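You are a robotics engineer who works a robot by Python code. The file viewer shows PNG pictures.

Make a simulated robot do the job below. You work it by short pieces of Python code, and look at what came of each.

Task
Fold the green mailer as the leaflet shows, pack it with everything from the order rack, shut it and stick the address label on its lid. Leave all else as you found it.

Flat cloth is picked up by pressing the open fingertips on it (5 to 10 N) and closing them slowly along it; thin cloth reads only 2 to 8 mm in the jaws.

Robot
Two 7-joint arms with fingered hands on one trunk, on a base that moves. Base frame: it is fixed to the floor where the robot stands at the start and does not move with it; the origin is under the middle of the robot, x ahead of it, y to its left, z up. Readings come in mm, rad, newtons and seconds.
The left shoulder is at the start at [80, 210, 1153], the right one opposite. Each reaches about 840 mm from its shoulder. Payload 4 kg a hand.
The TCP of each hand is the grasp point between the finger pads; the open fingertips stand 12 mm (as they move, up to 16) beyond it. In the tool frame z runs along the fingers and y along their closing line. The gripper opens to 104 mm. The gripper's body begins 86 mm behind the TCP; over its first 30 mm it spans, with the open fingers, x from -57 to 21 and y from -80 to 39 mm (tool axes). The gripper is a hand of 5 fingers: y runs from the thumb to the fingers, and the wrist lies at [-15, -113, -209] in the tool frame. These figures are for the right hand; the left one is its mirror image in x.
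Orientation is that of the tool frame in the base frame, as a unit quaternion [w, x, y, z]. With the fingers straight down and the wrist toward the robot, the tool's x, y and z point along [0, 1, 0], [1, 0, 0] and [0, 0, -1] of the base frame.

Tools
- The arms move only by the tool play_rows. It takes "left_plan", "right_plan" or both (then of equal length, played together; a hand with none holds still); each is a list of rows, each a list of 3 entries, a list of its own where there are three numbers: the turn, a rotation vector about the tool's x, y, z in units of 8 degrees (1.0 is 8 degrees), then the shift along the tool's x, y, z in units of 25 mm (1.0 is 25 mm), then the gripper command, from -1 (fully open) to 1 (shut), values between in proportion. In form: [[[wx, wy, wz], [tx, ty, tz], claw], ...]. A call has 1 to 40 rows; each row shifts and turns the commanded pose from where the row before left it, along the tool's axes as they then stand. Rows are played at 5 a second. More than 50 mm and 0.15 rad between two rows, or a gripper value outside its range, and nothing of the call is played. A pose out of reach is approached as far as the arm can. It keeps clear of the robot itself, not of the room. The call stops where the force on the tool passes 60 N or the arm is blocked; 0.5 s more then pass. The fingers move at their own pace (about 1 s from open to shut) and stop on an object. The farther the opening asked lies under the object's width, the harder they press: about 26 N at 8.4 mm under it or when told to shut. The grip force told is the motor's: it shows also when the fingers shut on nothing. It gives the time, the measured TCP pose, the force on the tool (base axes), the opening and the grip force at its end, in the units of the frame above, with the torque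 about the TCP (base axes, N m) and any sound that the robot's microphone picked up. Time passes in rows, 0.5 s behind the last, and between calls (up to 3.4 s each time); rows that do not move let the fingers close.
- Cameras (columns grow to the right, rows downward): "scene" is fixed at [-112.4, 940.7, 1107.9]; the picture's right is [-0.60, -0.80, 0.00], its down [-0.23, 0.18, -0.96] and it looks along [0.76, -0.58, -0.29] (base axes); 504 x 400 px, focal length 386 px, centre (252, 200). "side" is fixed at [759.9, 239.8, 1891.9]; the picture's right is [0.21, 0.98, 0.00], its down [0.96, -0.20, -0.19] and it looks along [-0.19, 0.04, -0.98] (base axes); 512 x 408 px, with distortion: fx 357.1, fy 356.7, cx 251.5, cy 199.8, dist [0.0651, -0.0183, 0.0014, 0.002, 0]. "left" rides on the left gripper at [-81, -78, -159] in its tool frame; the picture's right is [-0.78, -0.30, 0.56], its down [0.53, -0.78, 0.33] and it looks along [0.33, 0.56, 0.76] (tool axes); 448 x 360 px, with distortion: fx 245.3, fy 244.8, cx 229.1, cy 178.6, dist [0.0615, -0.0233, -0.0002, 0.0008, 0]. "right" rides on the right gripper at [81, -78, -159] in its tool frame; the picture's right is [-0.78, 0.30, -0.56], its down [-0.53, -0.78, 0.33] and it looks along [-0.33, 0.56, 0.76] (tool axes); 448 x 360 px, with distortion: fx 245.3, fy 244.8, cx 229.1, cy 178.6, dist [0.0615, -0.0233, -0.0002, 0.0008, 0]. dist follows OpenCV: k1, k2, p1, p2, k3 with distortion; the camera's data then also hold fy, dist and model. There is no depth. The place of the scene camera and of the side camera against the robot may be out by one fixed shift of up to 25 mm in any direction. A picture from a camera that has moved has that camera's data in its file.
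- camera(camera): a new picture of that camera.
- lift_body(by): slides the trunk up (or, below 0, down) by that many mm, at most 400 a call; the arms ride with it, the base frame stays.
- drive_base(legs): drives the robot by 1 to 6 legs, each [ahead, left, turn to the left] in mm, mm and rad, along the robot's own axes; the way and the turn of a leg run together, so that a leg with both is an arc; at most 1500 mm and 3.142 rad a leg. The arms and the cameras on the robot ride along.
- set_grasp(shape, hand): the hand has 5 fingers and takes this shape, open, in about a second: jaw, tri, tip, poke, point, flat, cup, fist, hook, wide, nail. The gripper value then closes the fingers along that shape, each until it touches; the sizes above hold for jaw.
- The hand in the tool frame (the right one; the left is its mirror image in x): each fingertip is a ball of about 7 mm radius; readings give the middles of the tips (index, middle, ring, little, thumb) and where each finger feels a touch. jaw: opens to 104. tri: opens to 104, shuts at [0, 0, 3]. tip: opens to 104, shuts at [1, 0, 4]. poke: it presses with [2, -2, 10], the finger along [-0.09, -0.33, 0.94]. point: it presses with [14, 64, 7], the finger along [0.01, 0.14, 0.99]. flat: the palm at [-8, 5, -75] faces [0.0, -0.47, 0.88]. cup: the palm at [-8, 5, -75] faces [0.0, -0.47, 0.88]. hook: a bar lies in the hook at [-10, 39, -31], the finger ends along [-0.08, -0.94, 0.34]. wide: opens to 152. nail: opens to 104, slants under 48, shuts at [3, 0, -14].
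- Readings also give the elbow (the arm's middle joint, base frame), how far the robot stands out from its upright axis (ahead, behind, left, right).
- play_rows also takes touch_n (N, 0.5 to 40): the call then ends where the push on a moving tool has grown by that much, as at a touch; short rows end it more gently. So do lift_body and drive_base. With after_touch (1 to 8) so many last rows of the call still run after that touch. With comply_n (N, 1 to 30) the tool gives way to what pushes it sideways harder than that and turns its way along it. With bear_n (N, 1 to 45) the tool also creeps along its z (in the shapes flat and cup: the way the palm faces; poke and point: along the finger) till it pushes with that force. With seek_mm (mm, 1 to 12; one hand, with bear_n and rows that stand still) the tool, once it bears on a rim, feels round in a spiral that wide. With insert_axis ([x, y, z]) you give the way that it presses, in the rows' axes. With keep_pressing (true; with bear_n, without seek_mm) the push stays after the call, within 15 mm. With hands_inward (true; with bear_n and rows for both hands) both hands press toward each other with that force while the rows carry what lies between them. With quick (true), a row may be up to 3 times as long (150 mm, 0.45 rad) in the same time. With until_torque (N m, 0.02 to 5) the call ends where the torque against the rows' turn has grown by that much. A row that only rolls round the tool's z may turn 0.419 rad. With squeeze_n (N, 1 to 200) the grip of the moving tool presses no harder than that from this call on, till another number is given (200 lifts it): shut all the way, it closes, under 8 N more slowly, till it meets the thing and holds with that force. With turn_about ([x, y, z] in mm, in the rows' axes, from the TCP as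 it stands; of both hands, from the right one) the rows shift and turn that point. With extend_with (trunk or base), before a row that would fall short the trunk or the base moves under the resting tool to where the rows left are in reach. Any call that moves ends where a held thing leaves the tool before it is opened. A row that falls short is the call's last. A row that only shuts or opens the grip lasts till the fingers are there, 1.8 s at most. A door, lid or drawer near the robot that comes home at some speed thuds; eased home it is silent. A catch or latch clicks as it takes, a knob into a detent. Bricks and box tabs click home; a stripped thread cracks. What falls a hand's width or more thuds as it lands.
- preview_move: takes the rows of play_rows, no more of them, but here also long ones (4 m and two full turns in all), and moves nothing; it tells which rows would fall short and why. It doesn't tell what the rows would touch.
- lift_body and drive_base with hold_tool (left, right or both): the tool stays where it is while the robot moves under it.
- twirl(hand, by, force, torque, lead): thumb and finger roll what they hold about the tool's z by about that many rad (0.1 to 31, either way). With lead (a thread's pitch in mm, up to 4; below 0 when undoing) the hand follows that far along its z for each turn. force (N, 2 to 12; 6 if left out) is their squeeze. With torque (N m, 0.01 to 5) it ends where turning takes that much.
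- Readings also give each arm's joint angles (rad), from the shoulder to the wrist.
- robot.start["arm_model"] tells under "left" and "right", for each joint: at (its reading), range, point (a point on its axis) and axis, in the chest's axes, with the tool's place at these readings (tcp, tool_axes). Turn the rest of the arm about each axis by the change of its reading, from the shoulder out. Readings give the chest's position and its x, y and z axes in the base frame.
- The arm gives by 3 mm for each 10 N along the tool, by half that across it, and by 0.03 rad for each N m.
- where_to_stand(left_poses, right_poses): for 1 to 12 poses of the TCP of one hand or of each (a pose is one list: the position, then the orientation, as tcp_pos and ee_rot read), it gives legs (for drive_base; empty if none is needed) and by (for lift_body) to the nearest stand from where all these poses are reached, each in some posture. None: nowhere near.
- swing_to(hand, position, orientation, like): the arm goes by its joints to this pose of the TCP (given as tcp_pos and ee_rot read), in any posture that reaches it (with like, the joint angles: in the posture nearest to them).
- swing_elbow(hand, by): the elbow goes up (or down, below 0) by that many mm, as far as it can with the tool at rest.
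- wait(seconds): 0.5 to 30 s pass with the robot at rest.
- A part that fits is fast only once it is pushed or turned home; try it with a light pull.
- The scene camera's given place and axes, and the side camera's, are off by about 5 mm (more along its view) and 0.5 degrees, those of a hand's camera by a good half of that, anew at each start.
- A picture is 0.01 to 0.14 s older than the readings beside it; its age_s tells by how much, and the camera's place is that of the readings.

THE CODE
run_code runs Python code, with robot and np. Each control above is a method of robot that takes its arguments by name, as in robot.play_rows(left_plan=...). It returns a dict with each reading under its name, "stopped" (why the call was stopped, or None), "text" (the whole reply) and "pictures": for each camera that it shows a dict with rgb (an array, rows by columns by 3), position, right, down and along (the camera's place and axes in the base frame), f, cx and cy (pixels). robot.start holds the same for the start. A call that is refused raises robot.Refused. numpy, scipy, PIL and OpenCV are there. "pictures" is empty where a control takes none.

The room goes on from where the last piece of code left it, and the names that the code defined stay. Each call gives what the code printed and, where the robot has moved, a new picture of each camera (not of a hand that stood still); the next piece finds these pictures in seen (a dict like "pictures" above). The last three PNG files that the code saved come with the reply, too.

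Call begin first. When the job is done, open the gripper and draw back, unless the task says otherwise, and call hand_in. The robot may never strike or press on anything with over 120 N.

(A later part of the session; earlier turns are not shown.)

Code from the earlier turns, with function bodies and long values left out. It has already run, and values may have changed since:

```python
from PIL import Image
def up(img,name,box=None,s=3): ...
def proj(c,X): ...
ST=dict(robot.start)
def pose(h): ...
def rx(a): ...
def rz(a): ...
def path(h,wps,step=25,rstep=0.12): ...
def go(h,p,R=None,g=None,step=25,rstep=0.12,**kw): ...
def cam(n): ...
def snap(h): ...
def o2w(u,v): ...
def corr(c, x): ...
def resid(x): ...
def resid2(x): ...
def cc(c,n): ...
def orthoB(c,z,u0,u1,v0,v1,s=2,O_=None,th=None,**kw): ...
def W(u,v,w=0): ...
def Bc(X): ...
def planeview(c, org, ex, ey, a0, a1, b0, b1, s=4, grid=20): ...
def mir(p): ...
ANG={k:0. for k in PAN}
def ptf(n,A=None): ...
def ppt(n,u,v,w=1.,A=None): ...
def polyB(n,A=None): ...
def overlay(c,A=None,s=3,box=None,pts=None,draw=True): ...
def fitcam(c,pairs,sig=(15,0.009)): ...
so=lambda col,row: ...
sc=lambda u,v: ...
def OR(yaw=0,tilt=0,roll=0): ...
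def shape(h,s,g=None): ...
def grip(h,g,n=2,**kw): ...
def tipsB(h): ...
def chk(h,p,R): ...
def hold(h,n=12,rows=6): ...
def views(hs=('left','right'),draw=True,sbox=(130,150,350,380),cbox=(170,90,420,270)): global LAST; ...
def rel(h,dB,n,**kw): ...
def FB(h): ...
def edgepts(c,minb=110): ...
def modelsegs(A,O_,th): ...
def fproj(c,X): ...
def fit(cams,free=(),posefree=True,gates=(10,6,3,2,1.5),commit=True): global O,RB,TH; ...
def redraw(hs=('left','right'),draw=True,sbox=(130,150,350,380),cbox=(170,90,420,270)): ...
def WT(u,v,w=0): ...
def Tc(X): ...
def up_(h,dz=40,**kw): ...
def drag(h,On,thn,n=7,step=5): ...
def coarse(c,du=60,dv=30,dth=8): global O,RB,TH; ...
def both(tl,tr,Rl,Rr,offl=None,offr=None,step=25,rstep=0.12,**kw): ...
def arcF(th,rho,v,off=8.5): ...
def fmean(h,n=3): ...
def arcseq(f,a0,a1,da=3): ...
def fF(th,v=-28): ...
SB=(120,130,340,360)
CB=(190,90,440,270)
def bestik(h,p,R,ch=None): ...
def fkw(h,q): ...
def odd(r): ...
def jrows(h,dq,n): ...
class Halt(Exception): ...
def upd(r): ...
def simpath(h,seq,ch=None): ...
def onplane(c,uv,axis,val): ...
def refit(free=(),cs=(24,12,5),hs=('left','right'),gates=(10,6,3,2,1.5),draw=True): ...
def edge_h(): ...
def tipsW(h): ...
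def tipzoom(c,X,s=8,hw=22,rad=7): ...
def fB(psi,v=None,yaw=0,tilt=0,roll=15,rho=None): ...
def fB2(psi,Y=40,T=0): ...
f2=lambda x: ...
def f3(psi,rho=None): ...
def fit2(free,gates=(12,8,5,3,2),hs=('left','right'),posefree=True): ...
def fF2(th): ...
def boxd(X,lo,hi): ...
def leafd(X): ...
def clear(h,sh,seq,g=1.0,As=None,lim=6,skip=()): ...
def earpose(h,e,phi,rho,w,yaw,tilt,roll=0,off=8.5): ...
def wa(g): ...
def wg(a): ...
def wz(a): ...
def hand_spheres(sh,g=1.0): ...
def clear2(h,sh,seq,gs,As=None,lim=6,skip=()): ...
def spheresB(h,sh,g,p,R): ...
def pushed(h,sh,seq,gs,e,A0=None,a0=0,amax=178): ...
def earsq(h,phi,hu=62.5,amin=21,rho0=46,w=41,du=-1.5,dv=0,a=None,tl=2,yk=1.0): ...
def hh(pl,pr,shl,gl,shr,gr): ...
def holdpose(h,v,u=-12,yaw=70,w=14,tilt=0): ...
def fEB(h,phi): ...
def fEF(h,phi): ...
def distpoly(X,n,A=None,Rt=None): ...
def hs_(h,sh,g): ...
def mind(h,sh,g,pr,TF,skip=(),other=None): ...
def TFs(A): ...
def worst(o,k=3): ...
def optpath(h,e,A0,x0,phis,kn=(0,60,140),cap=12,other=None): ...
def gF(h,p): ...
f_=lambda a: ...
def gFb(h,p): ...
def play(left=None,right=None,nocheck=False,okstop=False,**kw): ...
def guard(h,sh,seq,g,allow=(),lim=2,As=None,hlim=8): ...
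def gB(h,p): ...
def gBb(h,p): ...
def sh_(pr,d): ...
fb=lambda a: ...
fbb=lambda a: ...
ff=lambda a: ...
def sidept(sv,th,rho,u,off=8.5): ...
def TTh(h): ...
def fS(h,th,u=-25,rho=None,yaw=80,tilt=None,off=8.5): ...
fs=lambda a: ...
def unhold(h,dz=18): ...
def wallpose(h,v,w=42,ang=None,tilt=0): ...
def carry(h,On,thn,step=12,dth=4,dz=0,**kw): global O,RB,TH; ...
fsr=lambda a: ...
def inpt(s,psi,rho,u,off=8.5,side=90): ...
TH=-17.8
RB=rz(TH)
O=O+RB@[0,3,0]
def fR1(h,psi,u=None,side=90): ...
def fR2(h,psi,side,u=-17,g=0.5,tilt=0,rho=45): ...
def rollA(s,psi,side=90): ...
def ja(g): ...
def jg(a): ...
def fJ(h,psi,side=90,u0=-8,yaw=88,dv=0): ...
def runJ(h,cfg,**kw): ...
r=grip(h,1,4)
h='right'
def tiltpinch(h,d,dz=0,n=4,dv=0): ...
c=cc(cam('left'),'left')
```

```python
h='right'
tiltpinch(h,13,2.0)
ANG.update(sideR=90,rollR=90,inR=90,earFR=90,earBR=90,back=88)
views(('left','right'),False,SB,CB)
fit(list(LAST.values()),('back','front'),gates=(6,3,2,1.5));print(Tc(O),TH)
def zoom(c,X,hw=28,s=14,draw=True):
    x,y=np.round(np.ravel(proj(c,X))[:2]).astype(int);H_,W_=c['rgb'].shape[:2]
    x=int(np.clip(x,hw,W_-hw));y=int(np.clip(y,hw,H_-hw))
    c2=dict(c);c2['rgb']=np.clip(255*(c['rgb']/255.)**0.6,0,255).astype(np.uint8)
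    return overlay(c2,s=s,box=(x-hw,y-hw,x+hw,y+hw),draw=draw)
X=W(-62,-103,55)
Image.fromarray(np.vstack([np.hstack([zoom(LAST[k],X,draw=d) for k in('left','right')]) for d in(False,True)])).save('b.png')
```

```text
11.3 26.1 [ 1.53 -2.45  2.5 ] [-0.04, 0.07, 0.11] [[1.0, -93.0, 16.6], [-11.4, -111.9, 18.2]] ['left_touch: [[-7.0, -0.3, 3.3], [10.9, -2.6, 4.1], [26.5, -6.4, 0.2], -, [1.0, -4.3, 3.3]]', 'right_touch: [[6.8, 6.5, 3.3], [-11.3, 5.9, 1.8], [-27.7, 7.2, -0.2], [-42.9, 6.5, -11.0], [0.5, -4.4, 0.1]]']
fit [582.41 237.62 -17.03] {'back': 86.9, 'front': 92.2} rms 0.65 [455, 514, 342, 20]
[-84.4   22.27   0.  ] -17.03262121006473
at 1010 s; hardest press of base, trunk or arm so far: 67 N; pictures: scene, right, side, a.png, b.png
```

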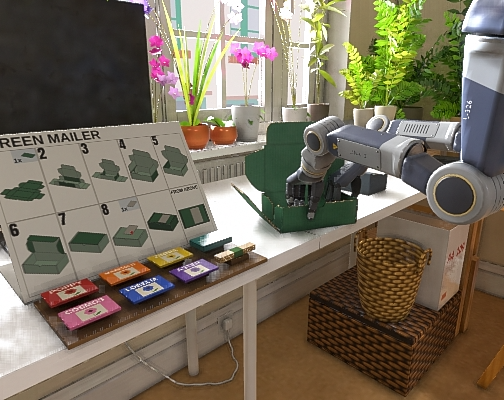

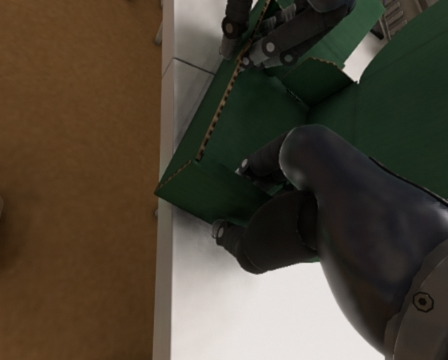

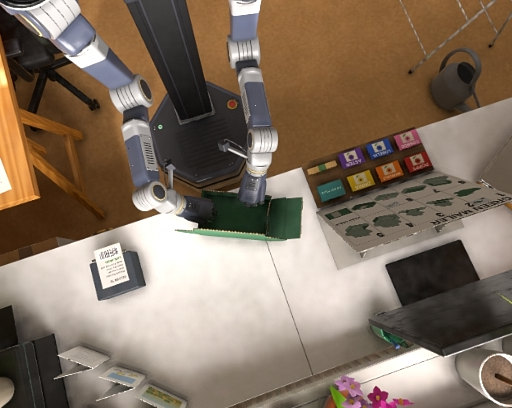

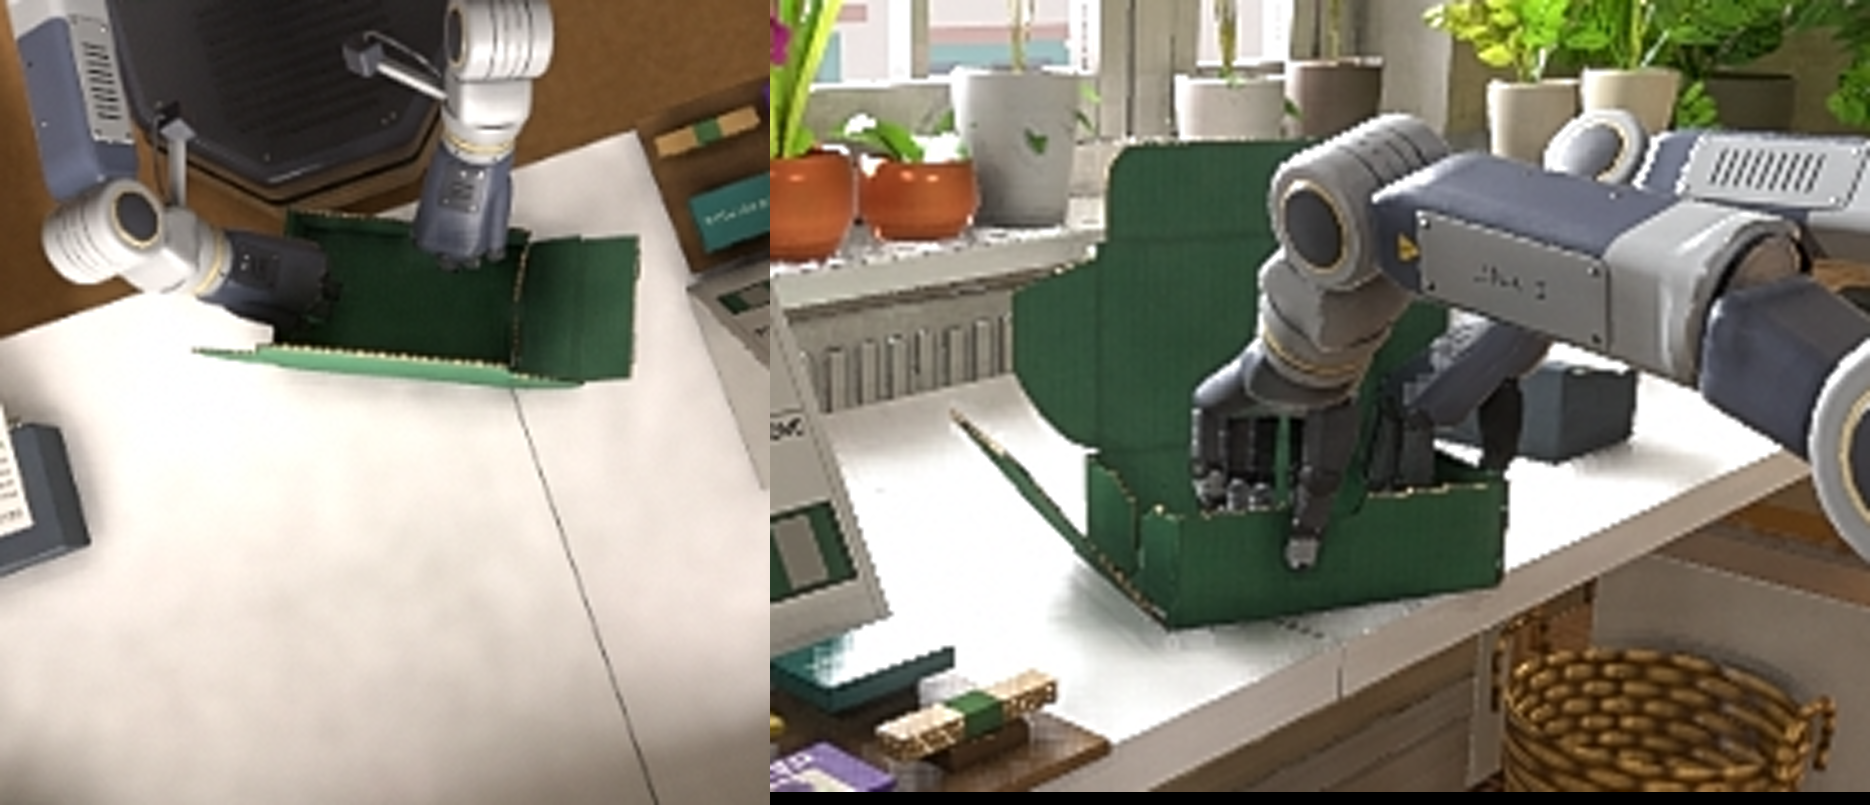

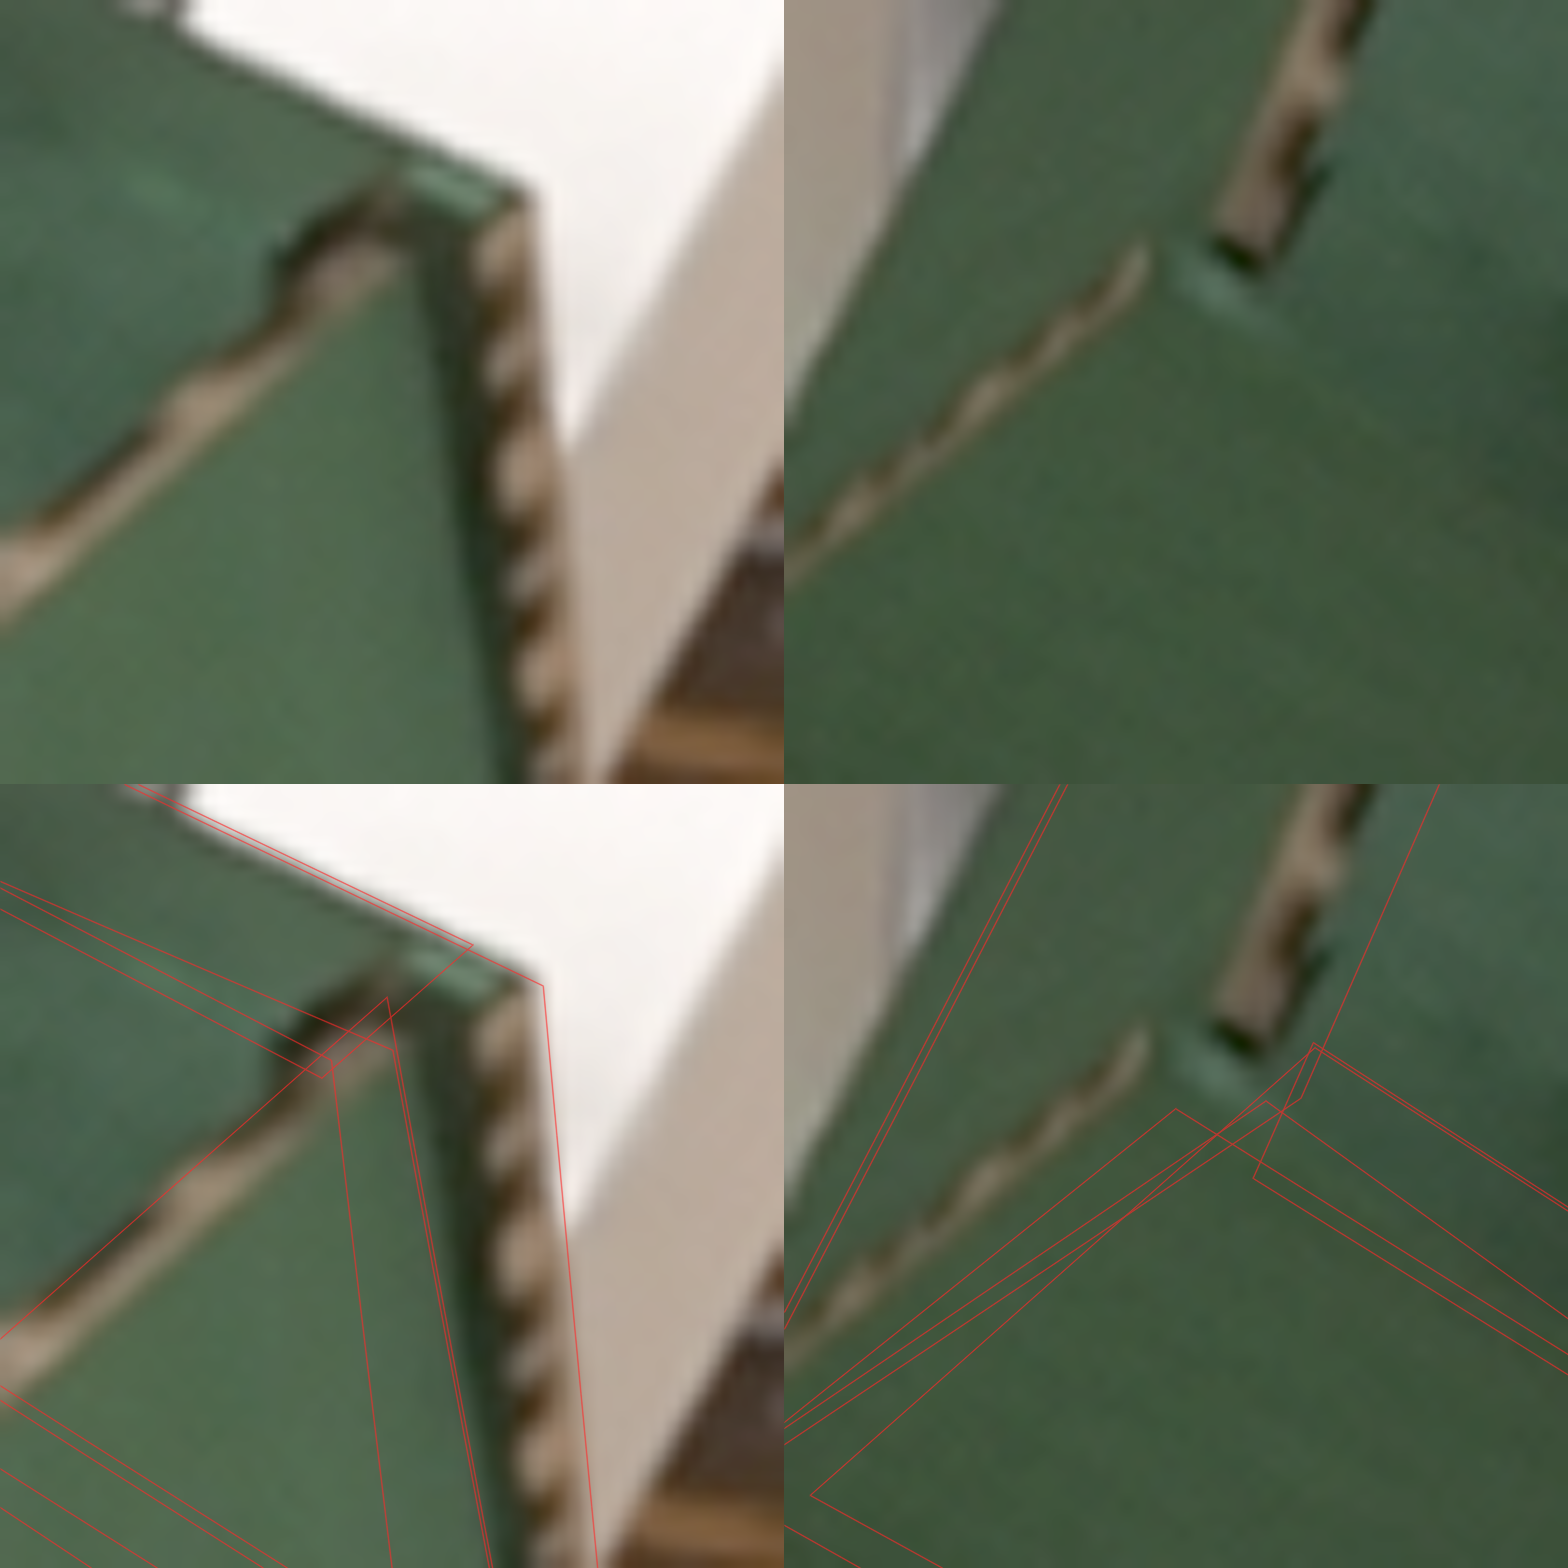

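```python
h='left'
r=grip(h,0.45,3);print(odd(r),FB('right'))
p,R=pose(h)
r=go(h,p+[0,0,48],R,quiet=True);print(odd(r))
p,R=pose(h)
sq=path(h,[(W(-8,30,92),OR(-8,0)),(W(-8,25,45),OR(-8,0))])
guard(h,'jaw',sq,0.8)
play(left=sq,gl=0.8,quiet=True)
views(('left','right'),False,SB,CB)
fit(list(LAST.values()),('back','front'),gates=(6,3,2,1.5));print(Tc(O),TH)
X=W(-15,-100,20)
Image.fromarray(np.hstack([zoom(LAST['left'],X,hw=75,s=6,draw=d) for d in(False,True)])).save('b.png')
```

```text
['right_touch: [[6.1, 7.1, 3.4], [-10.3, 7.0, 1.6], [-26.9, 6.2, -0.7], [-41.1, 5.6, -12.5], [1.5, -2.0, 1.4]]'] [-0.79 -0.14  2.3 ]
['right_touch: [[6.5, 7.8, 3.0], [-10.2, 7.2, 2.0], [-26.4, 5.7, -0.9], [-40.7, 5.5, -12.4], [0.7, -1.6, 1.6]]']
clear left {}
  hands (69.9, 'palm', 'palm', 4)
fit [584.52 237.42 -16.6 ] {'back': 88.0, 'front': 90.8} rms 0.73 [276, 353, 316, 42]
[-82.34  21.82   0.  ] -16.59780371284007
at 1015 s; hardest press of base, trunk or arm so far: 67 N; pictures: scene, left, side, a.png, b.png
```

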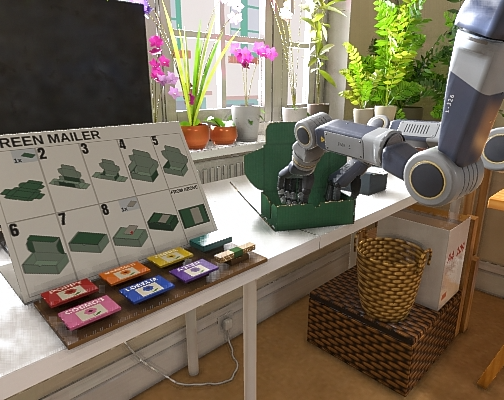

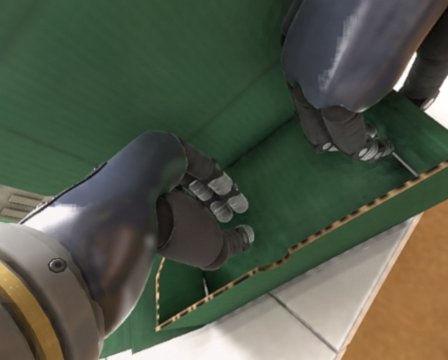

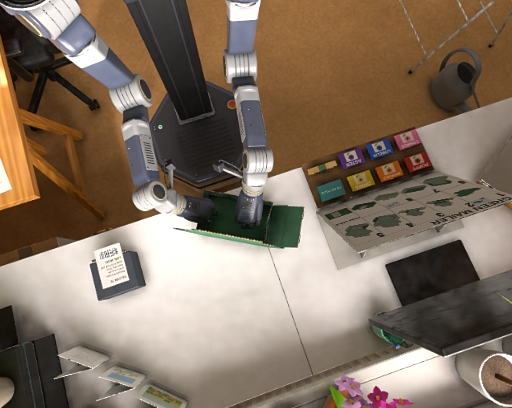

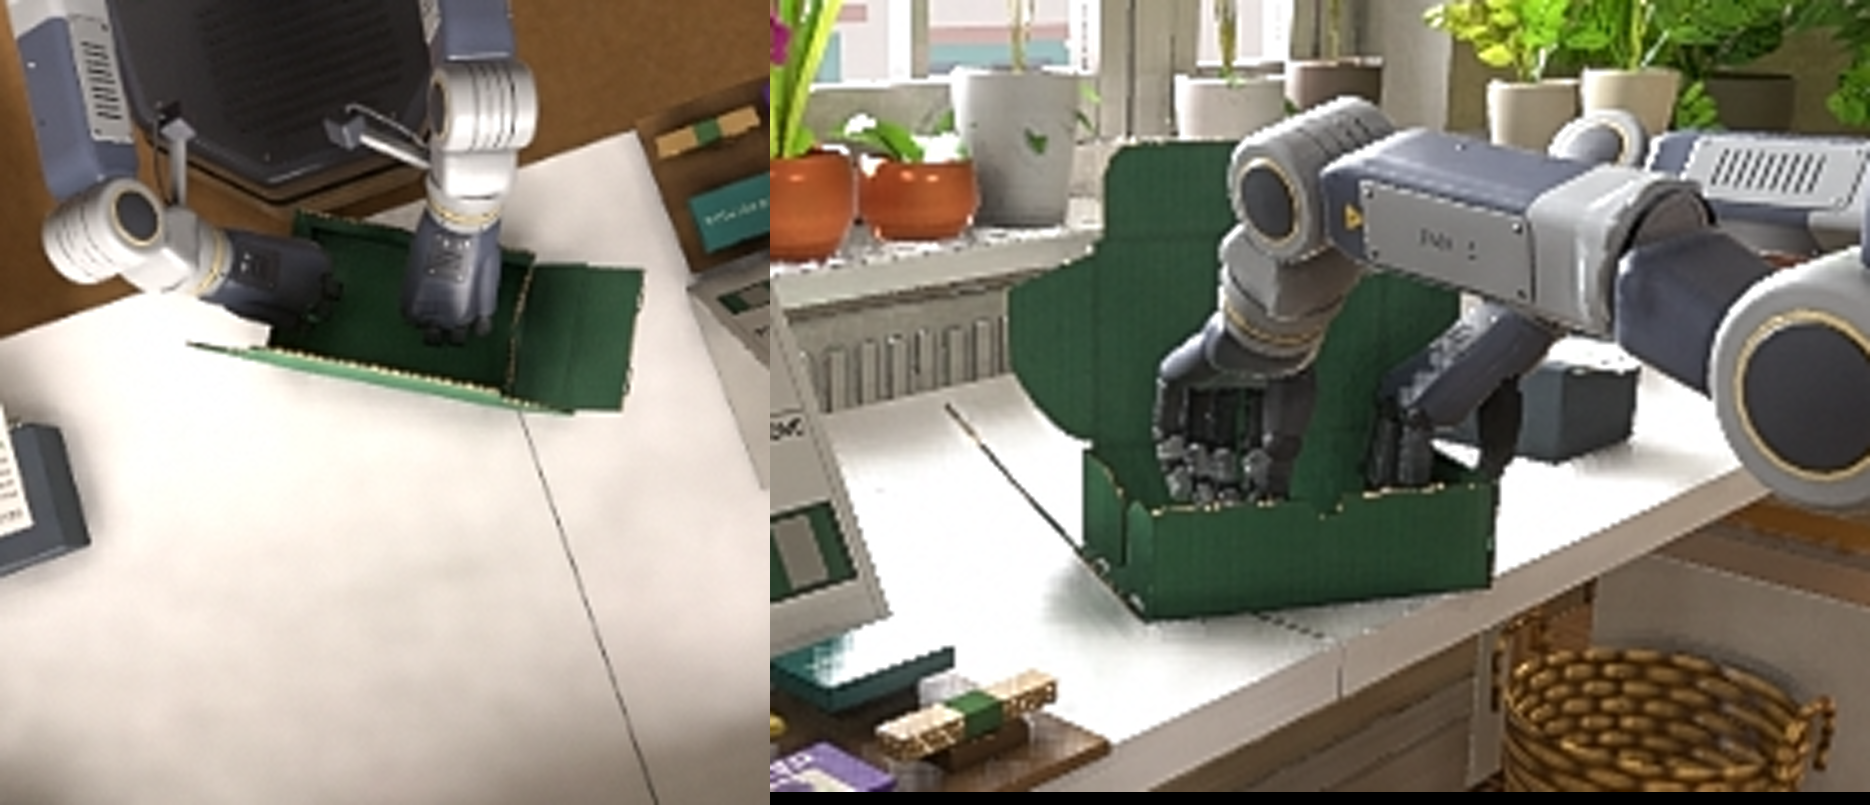

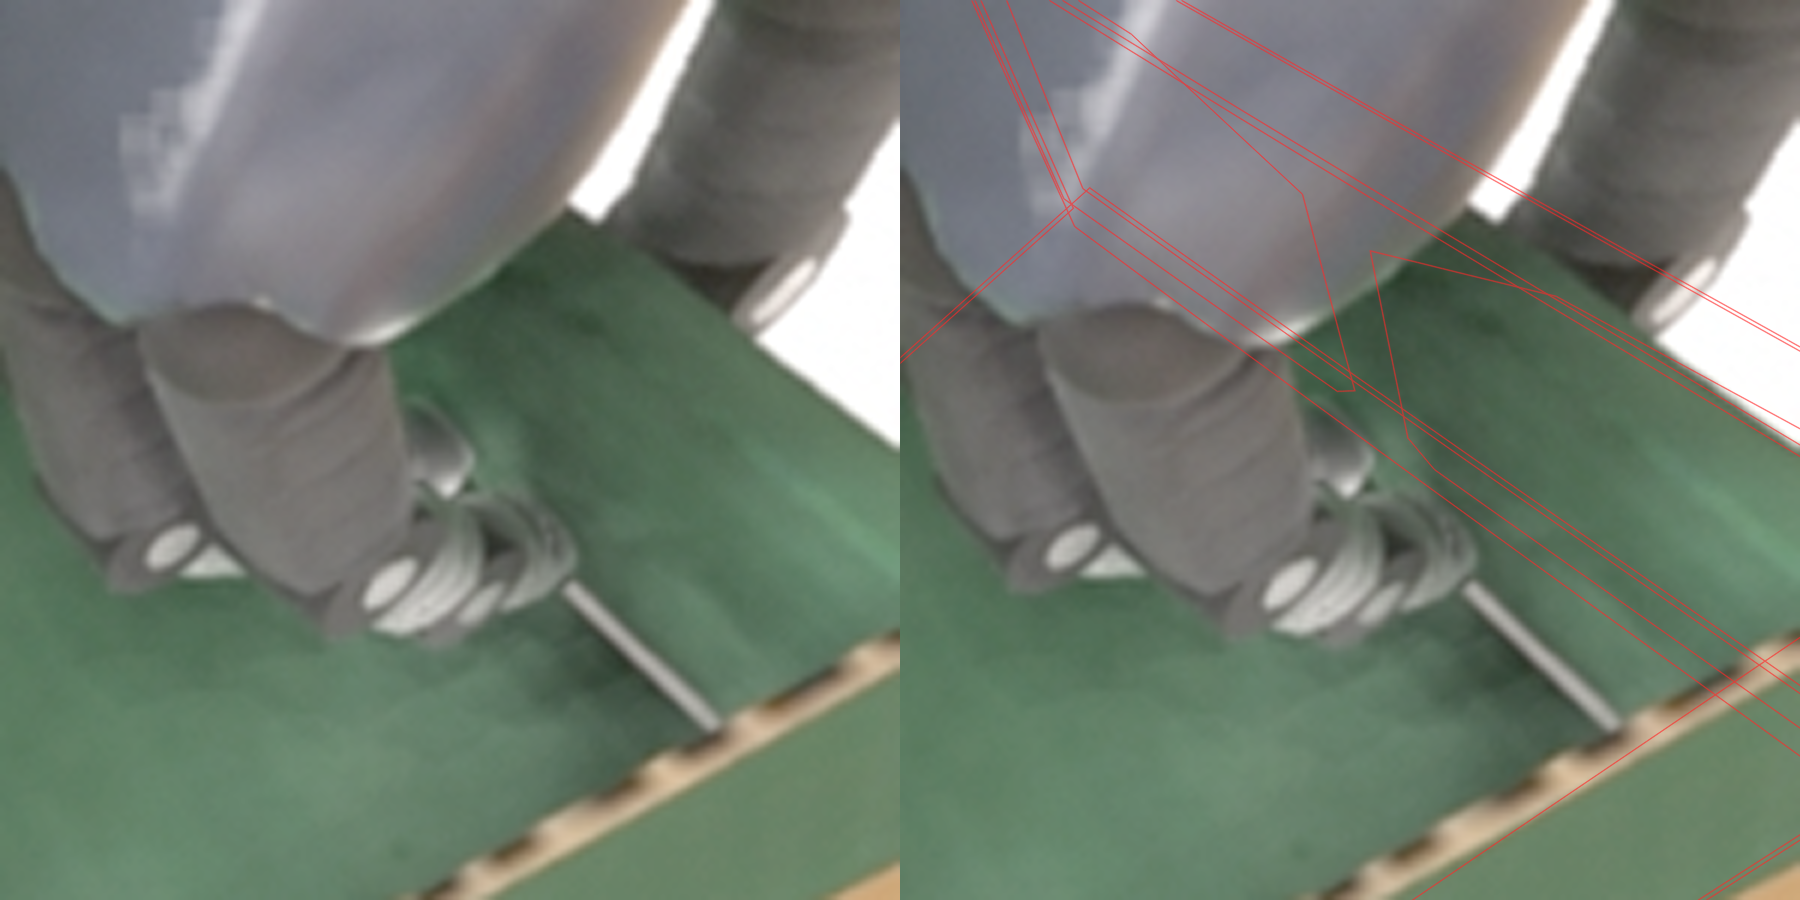

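```python
TH=-23;RB=rz(TH);O=O+RB@[10,1,0]
refit(('back','front','sideL'),cs=(12,12,4))
cA=LAST['left']
h='left'
sq=path(h,[(W(-10,5,100),OR(-8,0))])
guard(h,'jaw',sq,0.8)
play(left=sq,gl=0.8,quiet=True)
cB=cc(cam('left'),'left')
X=W(-34,-100,3)
Image.fromarray(np.vstack([np.hstack([zoom(c,X,hw=32,s=12,draw=d) for c in(cA,cB)]) for d in(False,True)])).save('b.png')
print(tipsB('right'),Bc(cA['position']),Bc(cB['position']))
```

```text
fit [592.97 237.77 -22.68] {'back': 86.8, 'front': 90.8, 'sideL': 49.9} rms 0.60 [484, 474, 965, 50]
T [-73.9   21.14   0.  ] -22.68135072321486
clear left {}
  hands (55.6, 'f0', 'palm', 2)
[[ -17.9   -98.55   15.92]
 [  -0.64  -97.35   16.75]
 [  15.22  -98.1    19.61]
 [  29.48  -97.42   31.94]
 [ -11.14 -117.15   18.05]] [-99.84 -55.37 206.5 ] [-100.24  -61.85  261.88]
at 1016 s; hardest press of base, trunk or arm so far: 67 N; pictures: scene, left, side, a.png, b.png
```

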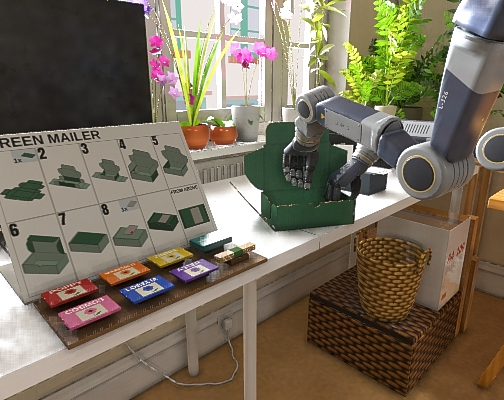

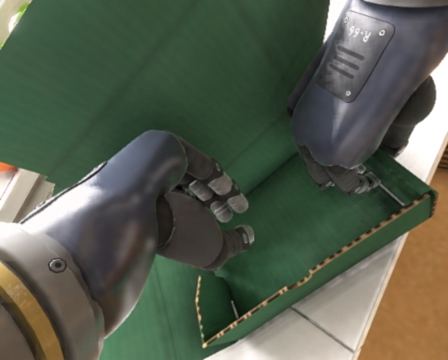

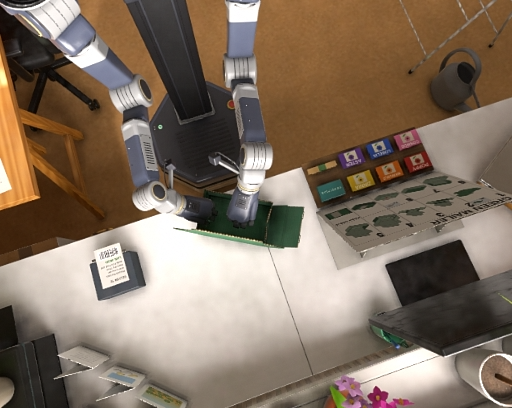

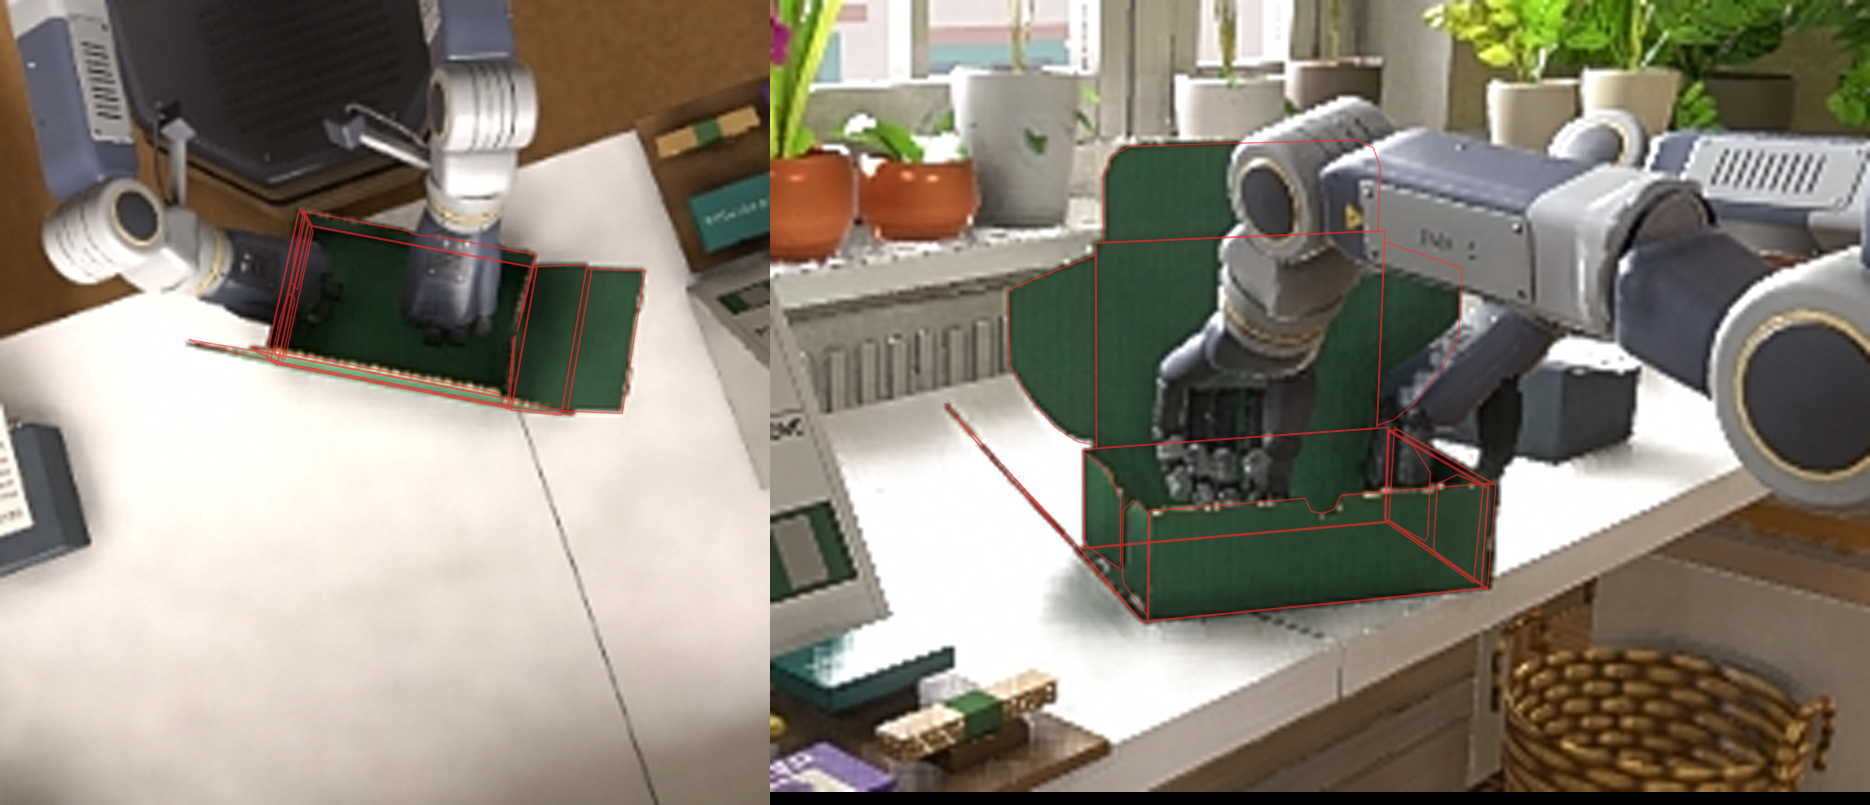

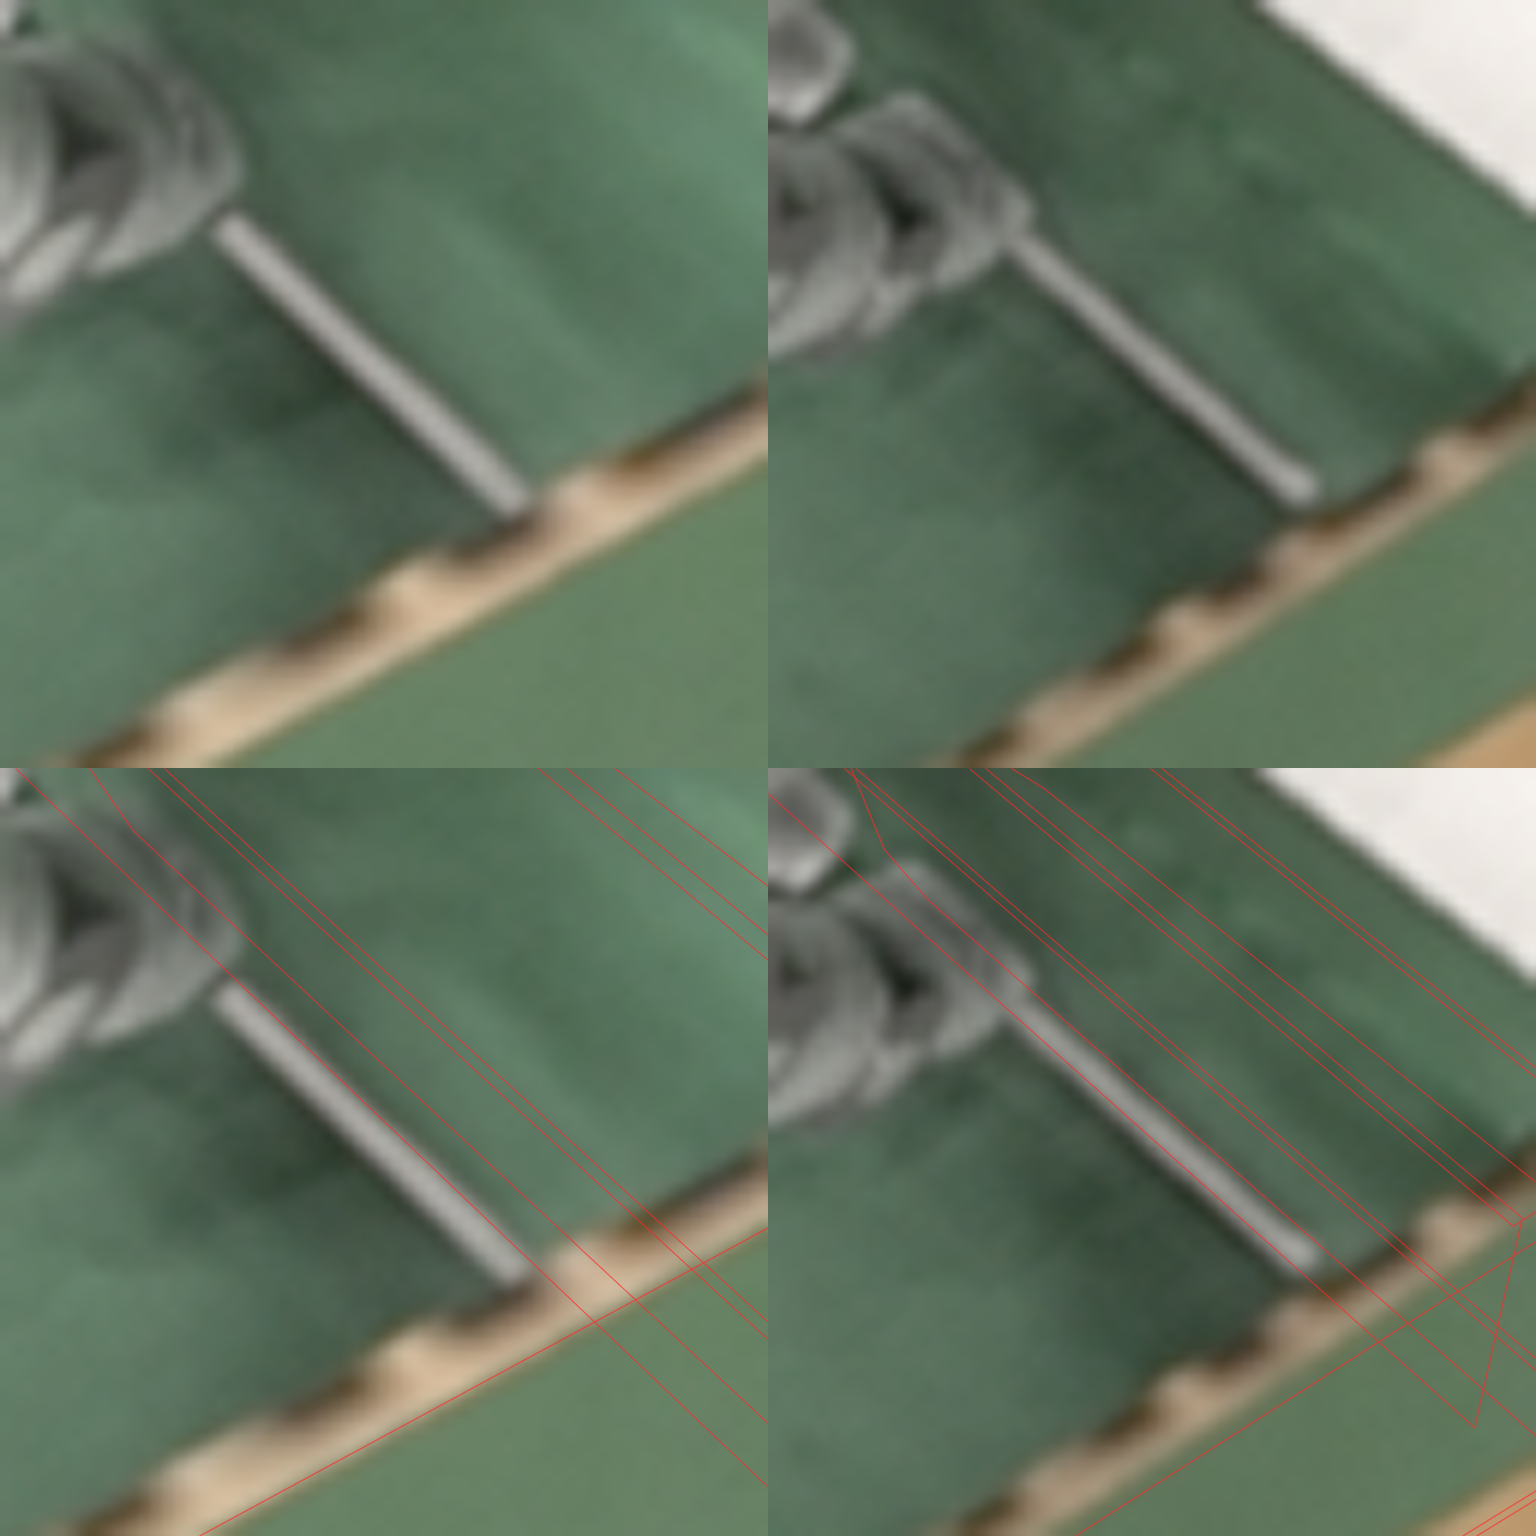

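```python
h='right'
r=upd(robot.play_rows(right_plan=[[[0,0,0],[0,0,0],1.0]]*8,bear_n=25))
print(r['stopped'],r['right_width'],FB(h),np.round(tipsB(h)[[1,4]],1).tolist(),odd(r))
cC=cc(cam('left'),'left')
X=W(-45,-100,25)
Image.fromarray(np.hstack([zoom(c,X,hw=45,s=10,draw=False) for c in(cB,cC)])).save('b.png')
```

```text
None 12.2 [-1.96 -5.16 24.1 ] [[-1.3, -97.9, 16.3], [-12.5, -116.6, 15.8]] ['right_touch: [[6.9, 6.9, 3.3], [-10.1, 6.4, 2.3], [-26.8, 5.0, -1.3], -, [1.6, -2.9, 0.9]]']
at 1018 s; hardest press of base, trunk or arm so far: 67 N; pictures: scene, side, b.png
```

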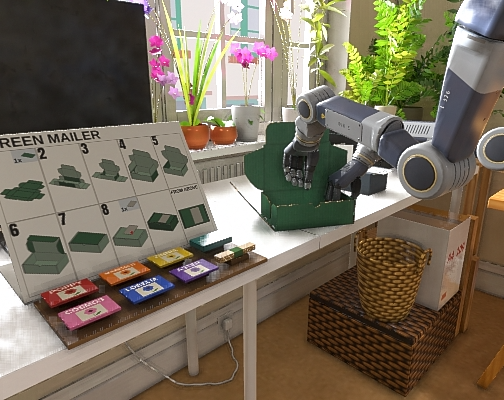

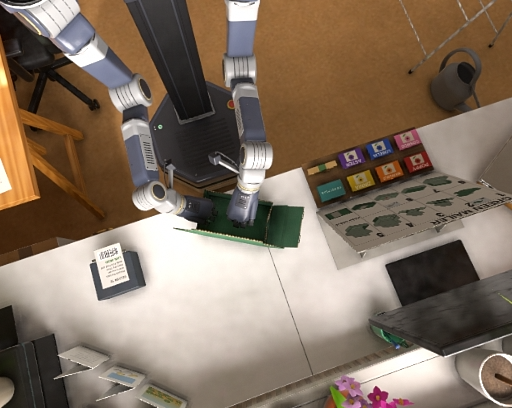

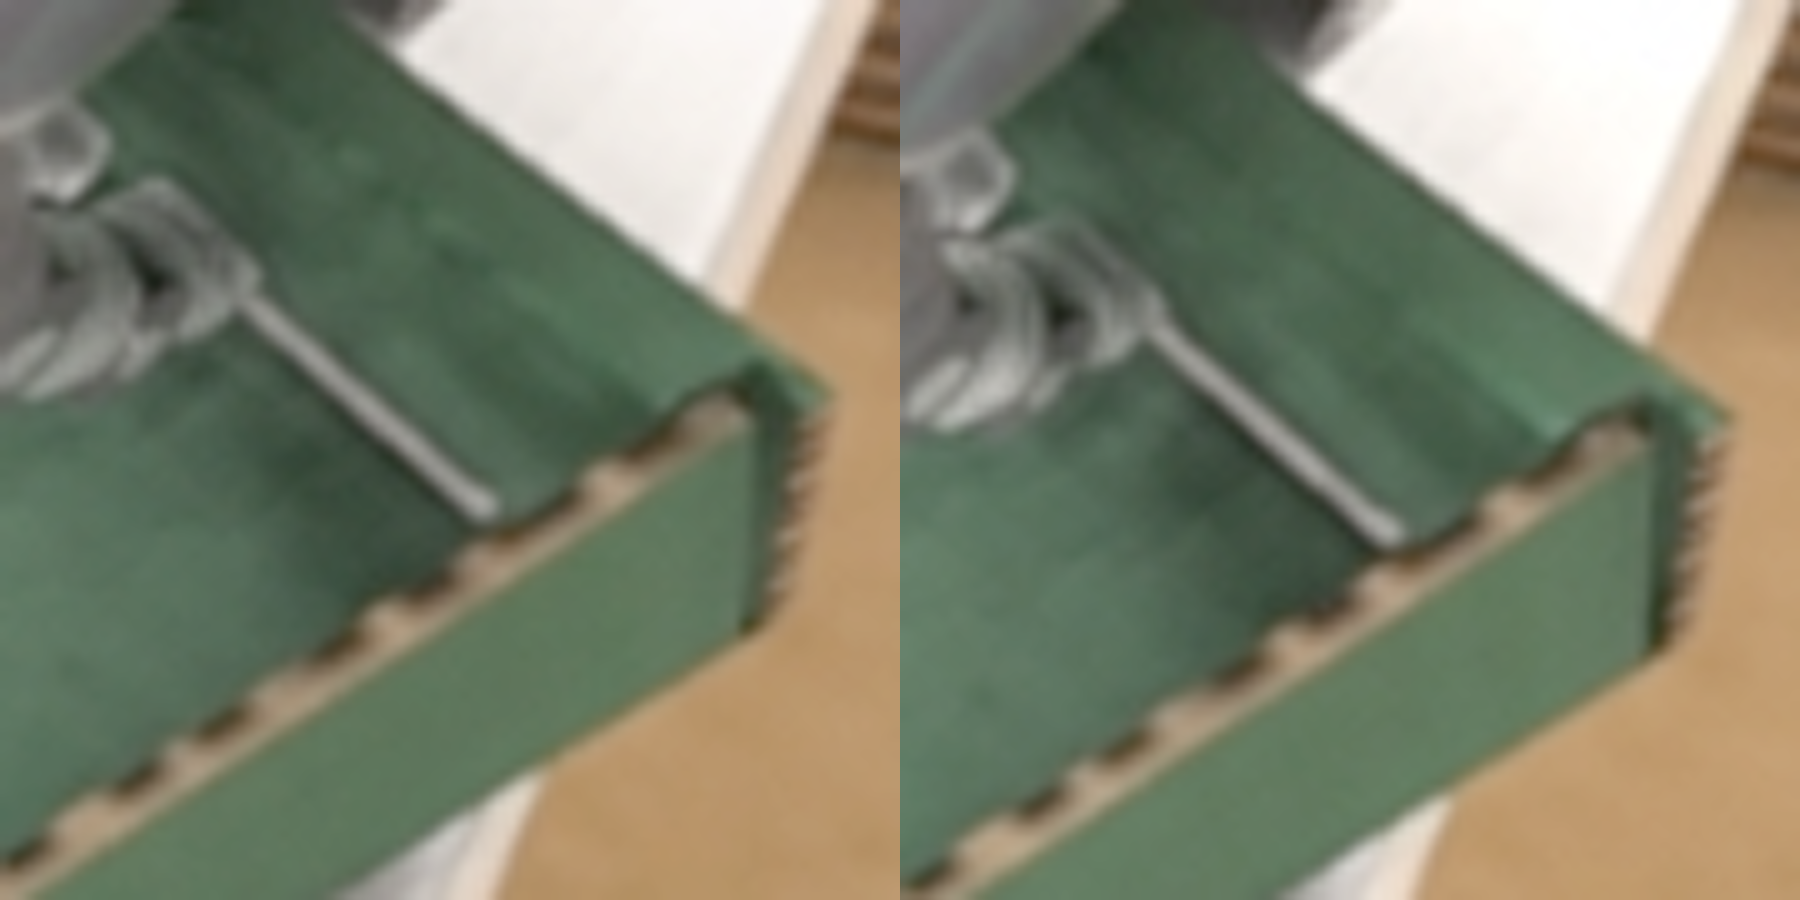

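```python
h='right'
p,R=pose(h)
go(h,p+[0,0,1.0],R,quiet=True);print(FB(h))
ims=[]
for g in (0.78,0.6,0.4):
    r=grip(h,g,3);print(g,r['right_width'],r['right_finger_force'],FB(h),np.round(tipsB(h)[[0,1,4]],1).tolist(),odd(r))
    ims.append(zoom(cc(cam('left'),'left'),X,hw=45,s=7,draw=False))
Image.fromarray(np.hstack(ims)).save('b.png')
```

```text
[-1.98 -5.38 22.  ]
0.78 12.2 7.6 [-0.13  0.05  1.9 ] [[-16.9, -94.9, 15.1], [0.4, -94.9, 15.9], [-11.3, -117.7, 16.9]] ['right_touch: [[7.0, 6.4, 4.4], -, [-26.7, 5.2, 0.0], -, [1.2, -3.1, 1.7]]']
0.6 20.4 0.1 [0.93 1.15 1.  ] [[-17.1, -91.4, 15.1], [-0.4, -90.9, 15.1], [-10.3, -122.2, 16.5]] ['right_touch: [[5.9, 11.0, 4.9], -, -, -, -]']
0.4 31.7 0.0 [0.64 1.57 0.4 ] [[-17.4, -85.3, 14.5], [-1.1, -85.6, 14.8], [-9.0, -131.3, 15.9]] []
at 1023 s; hardest press of base, trunk or arm so far: 67 N; pictures: scene, right, side, b.png
```

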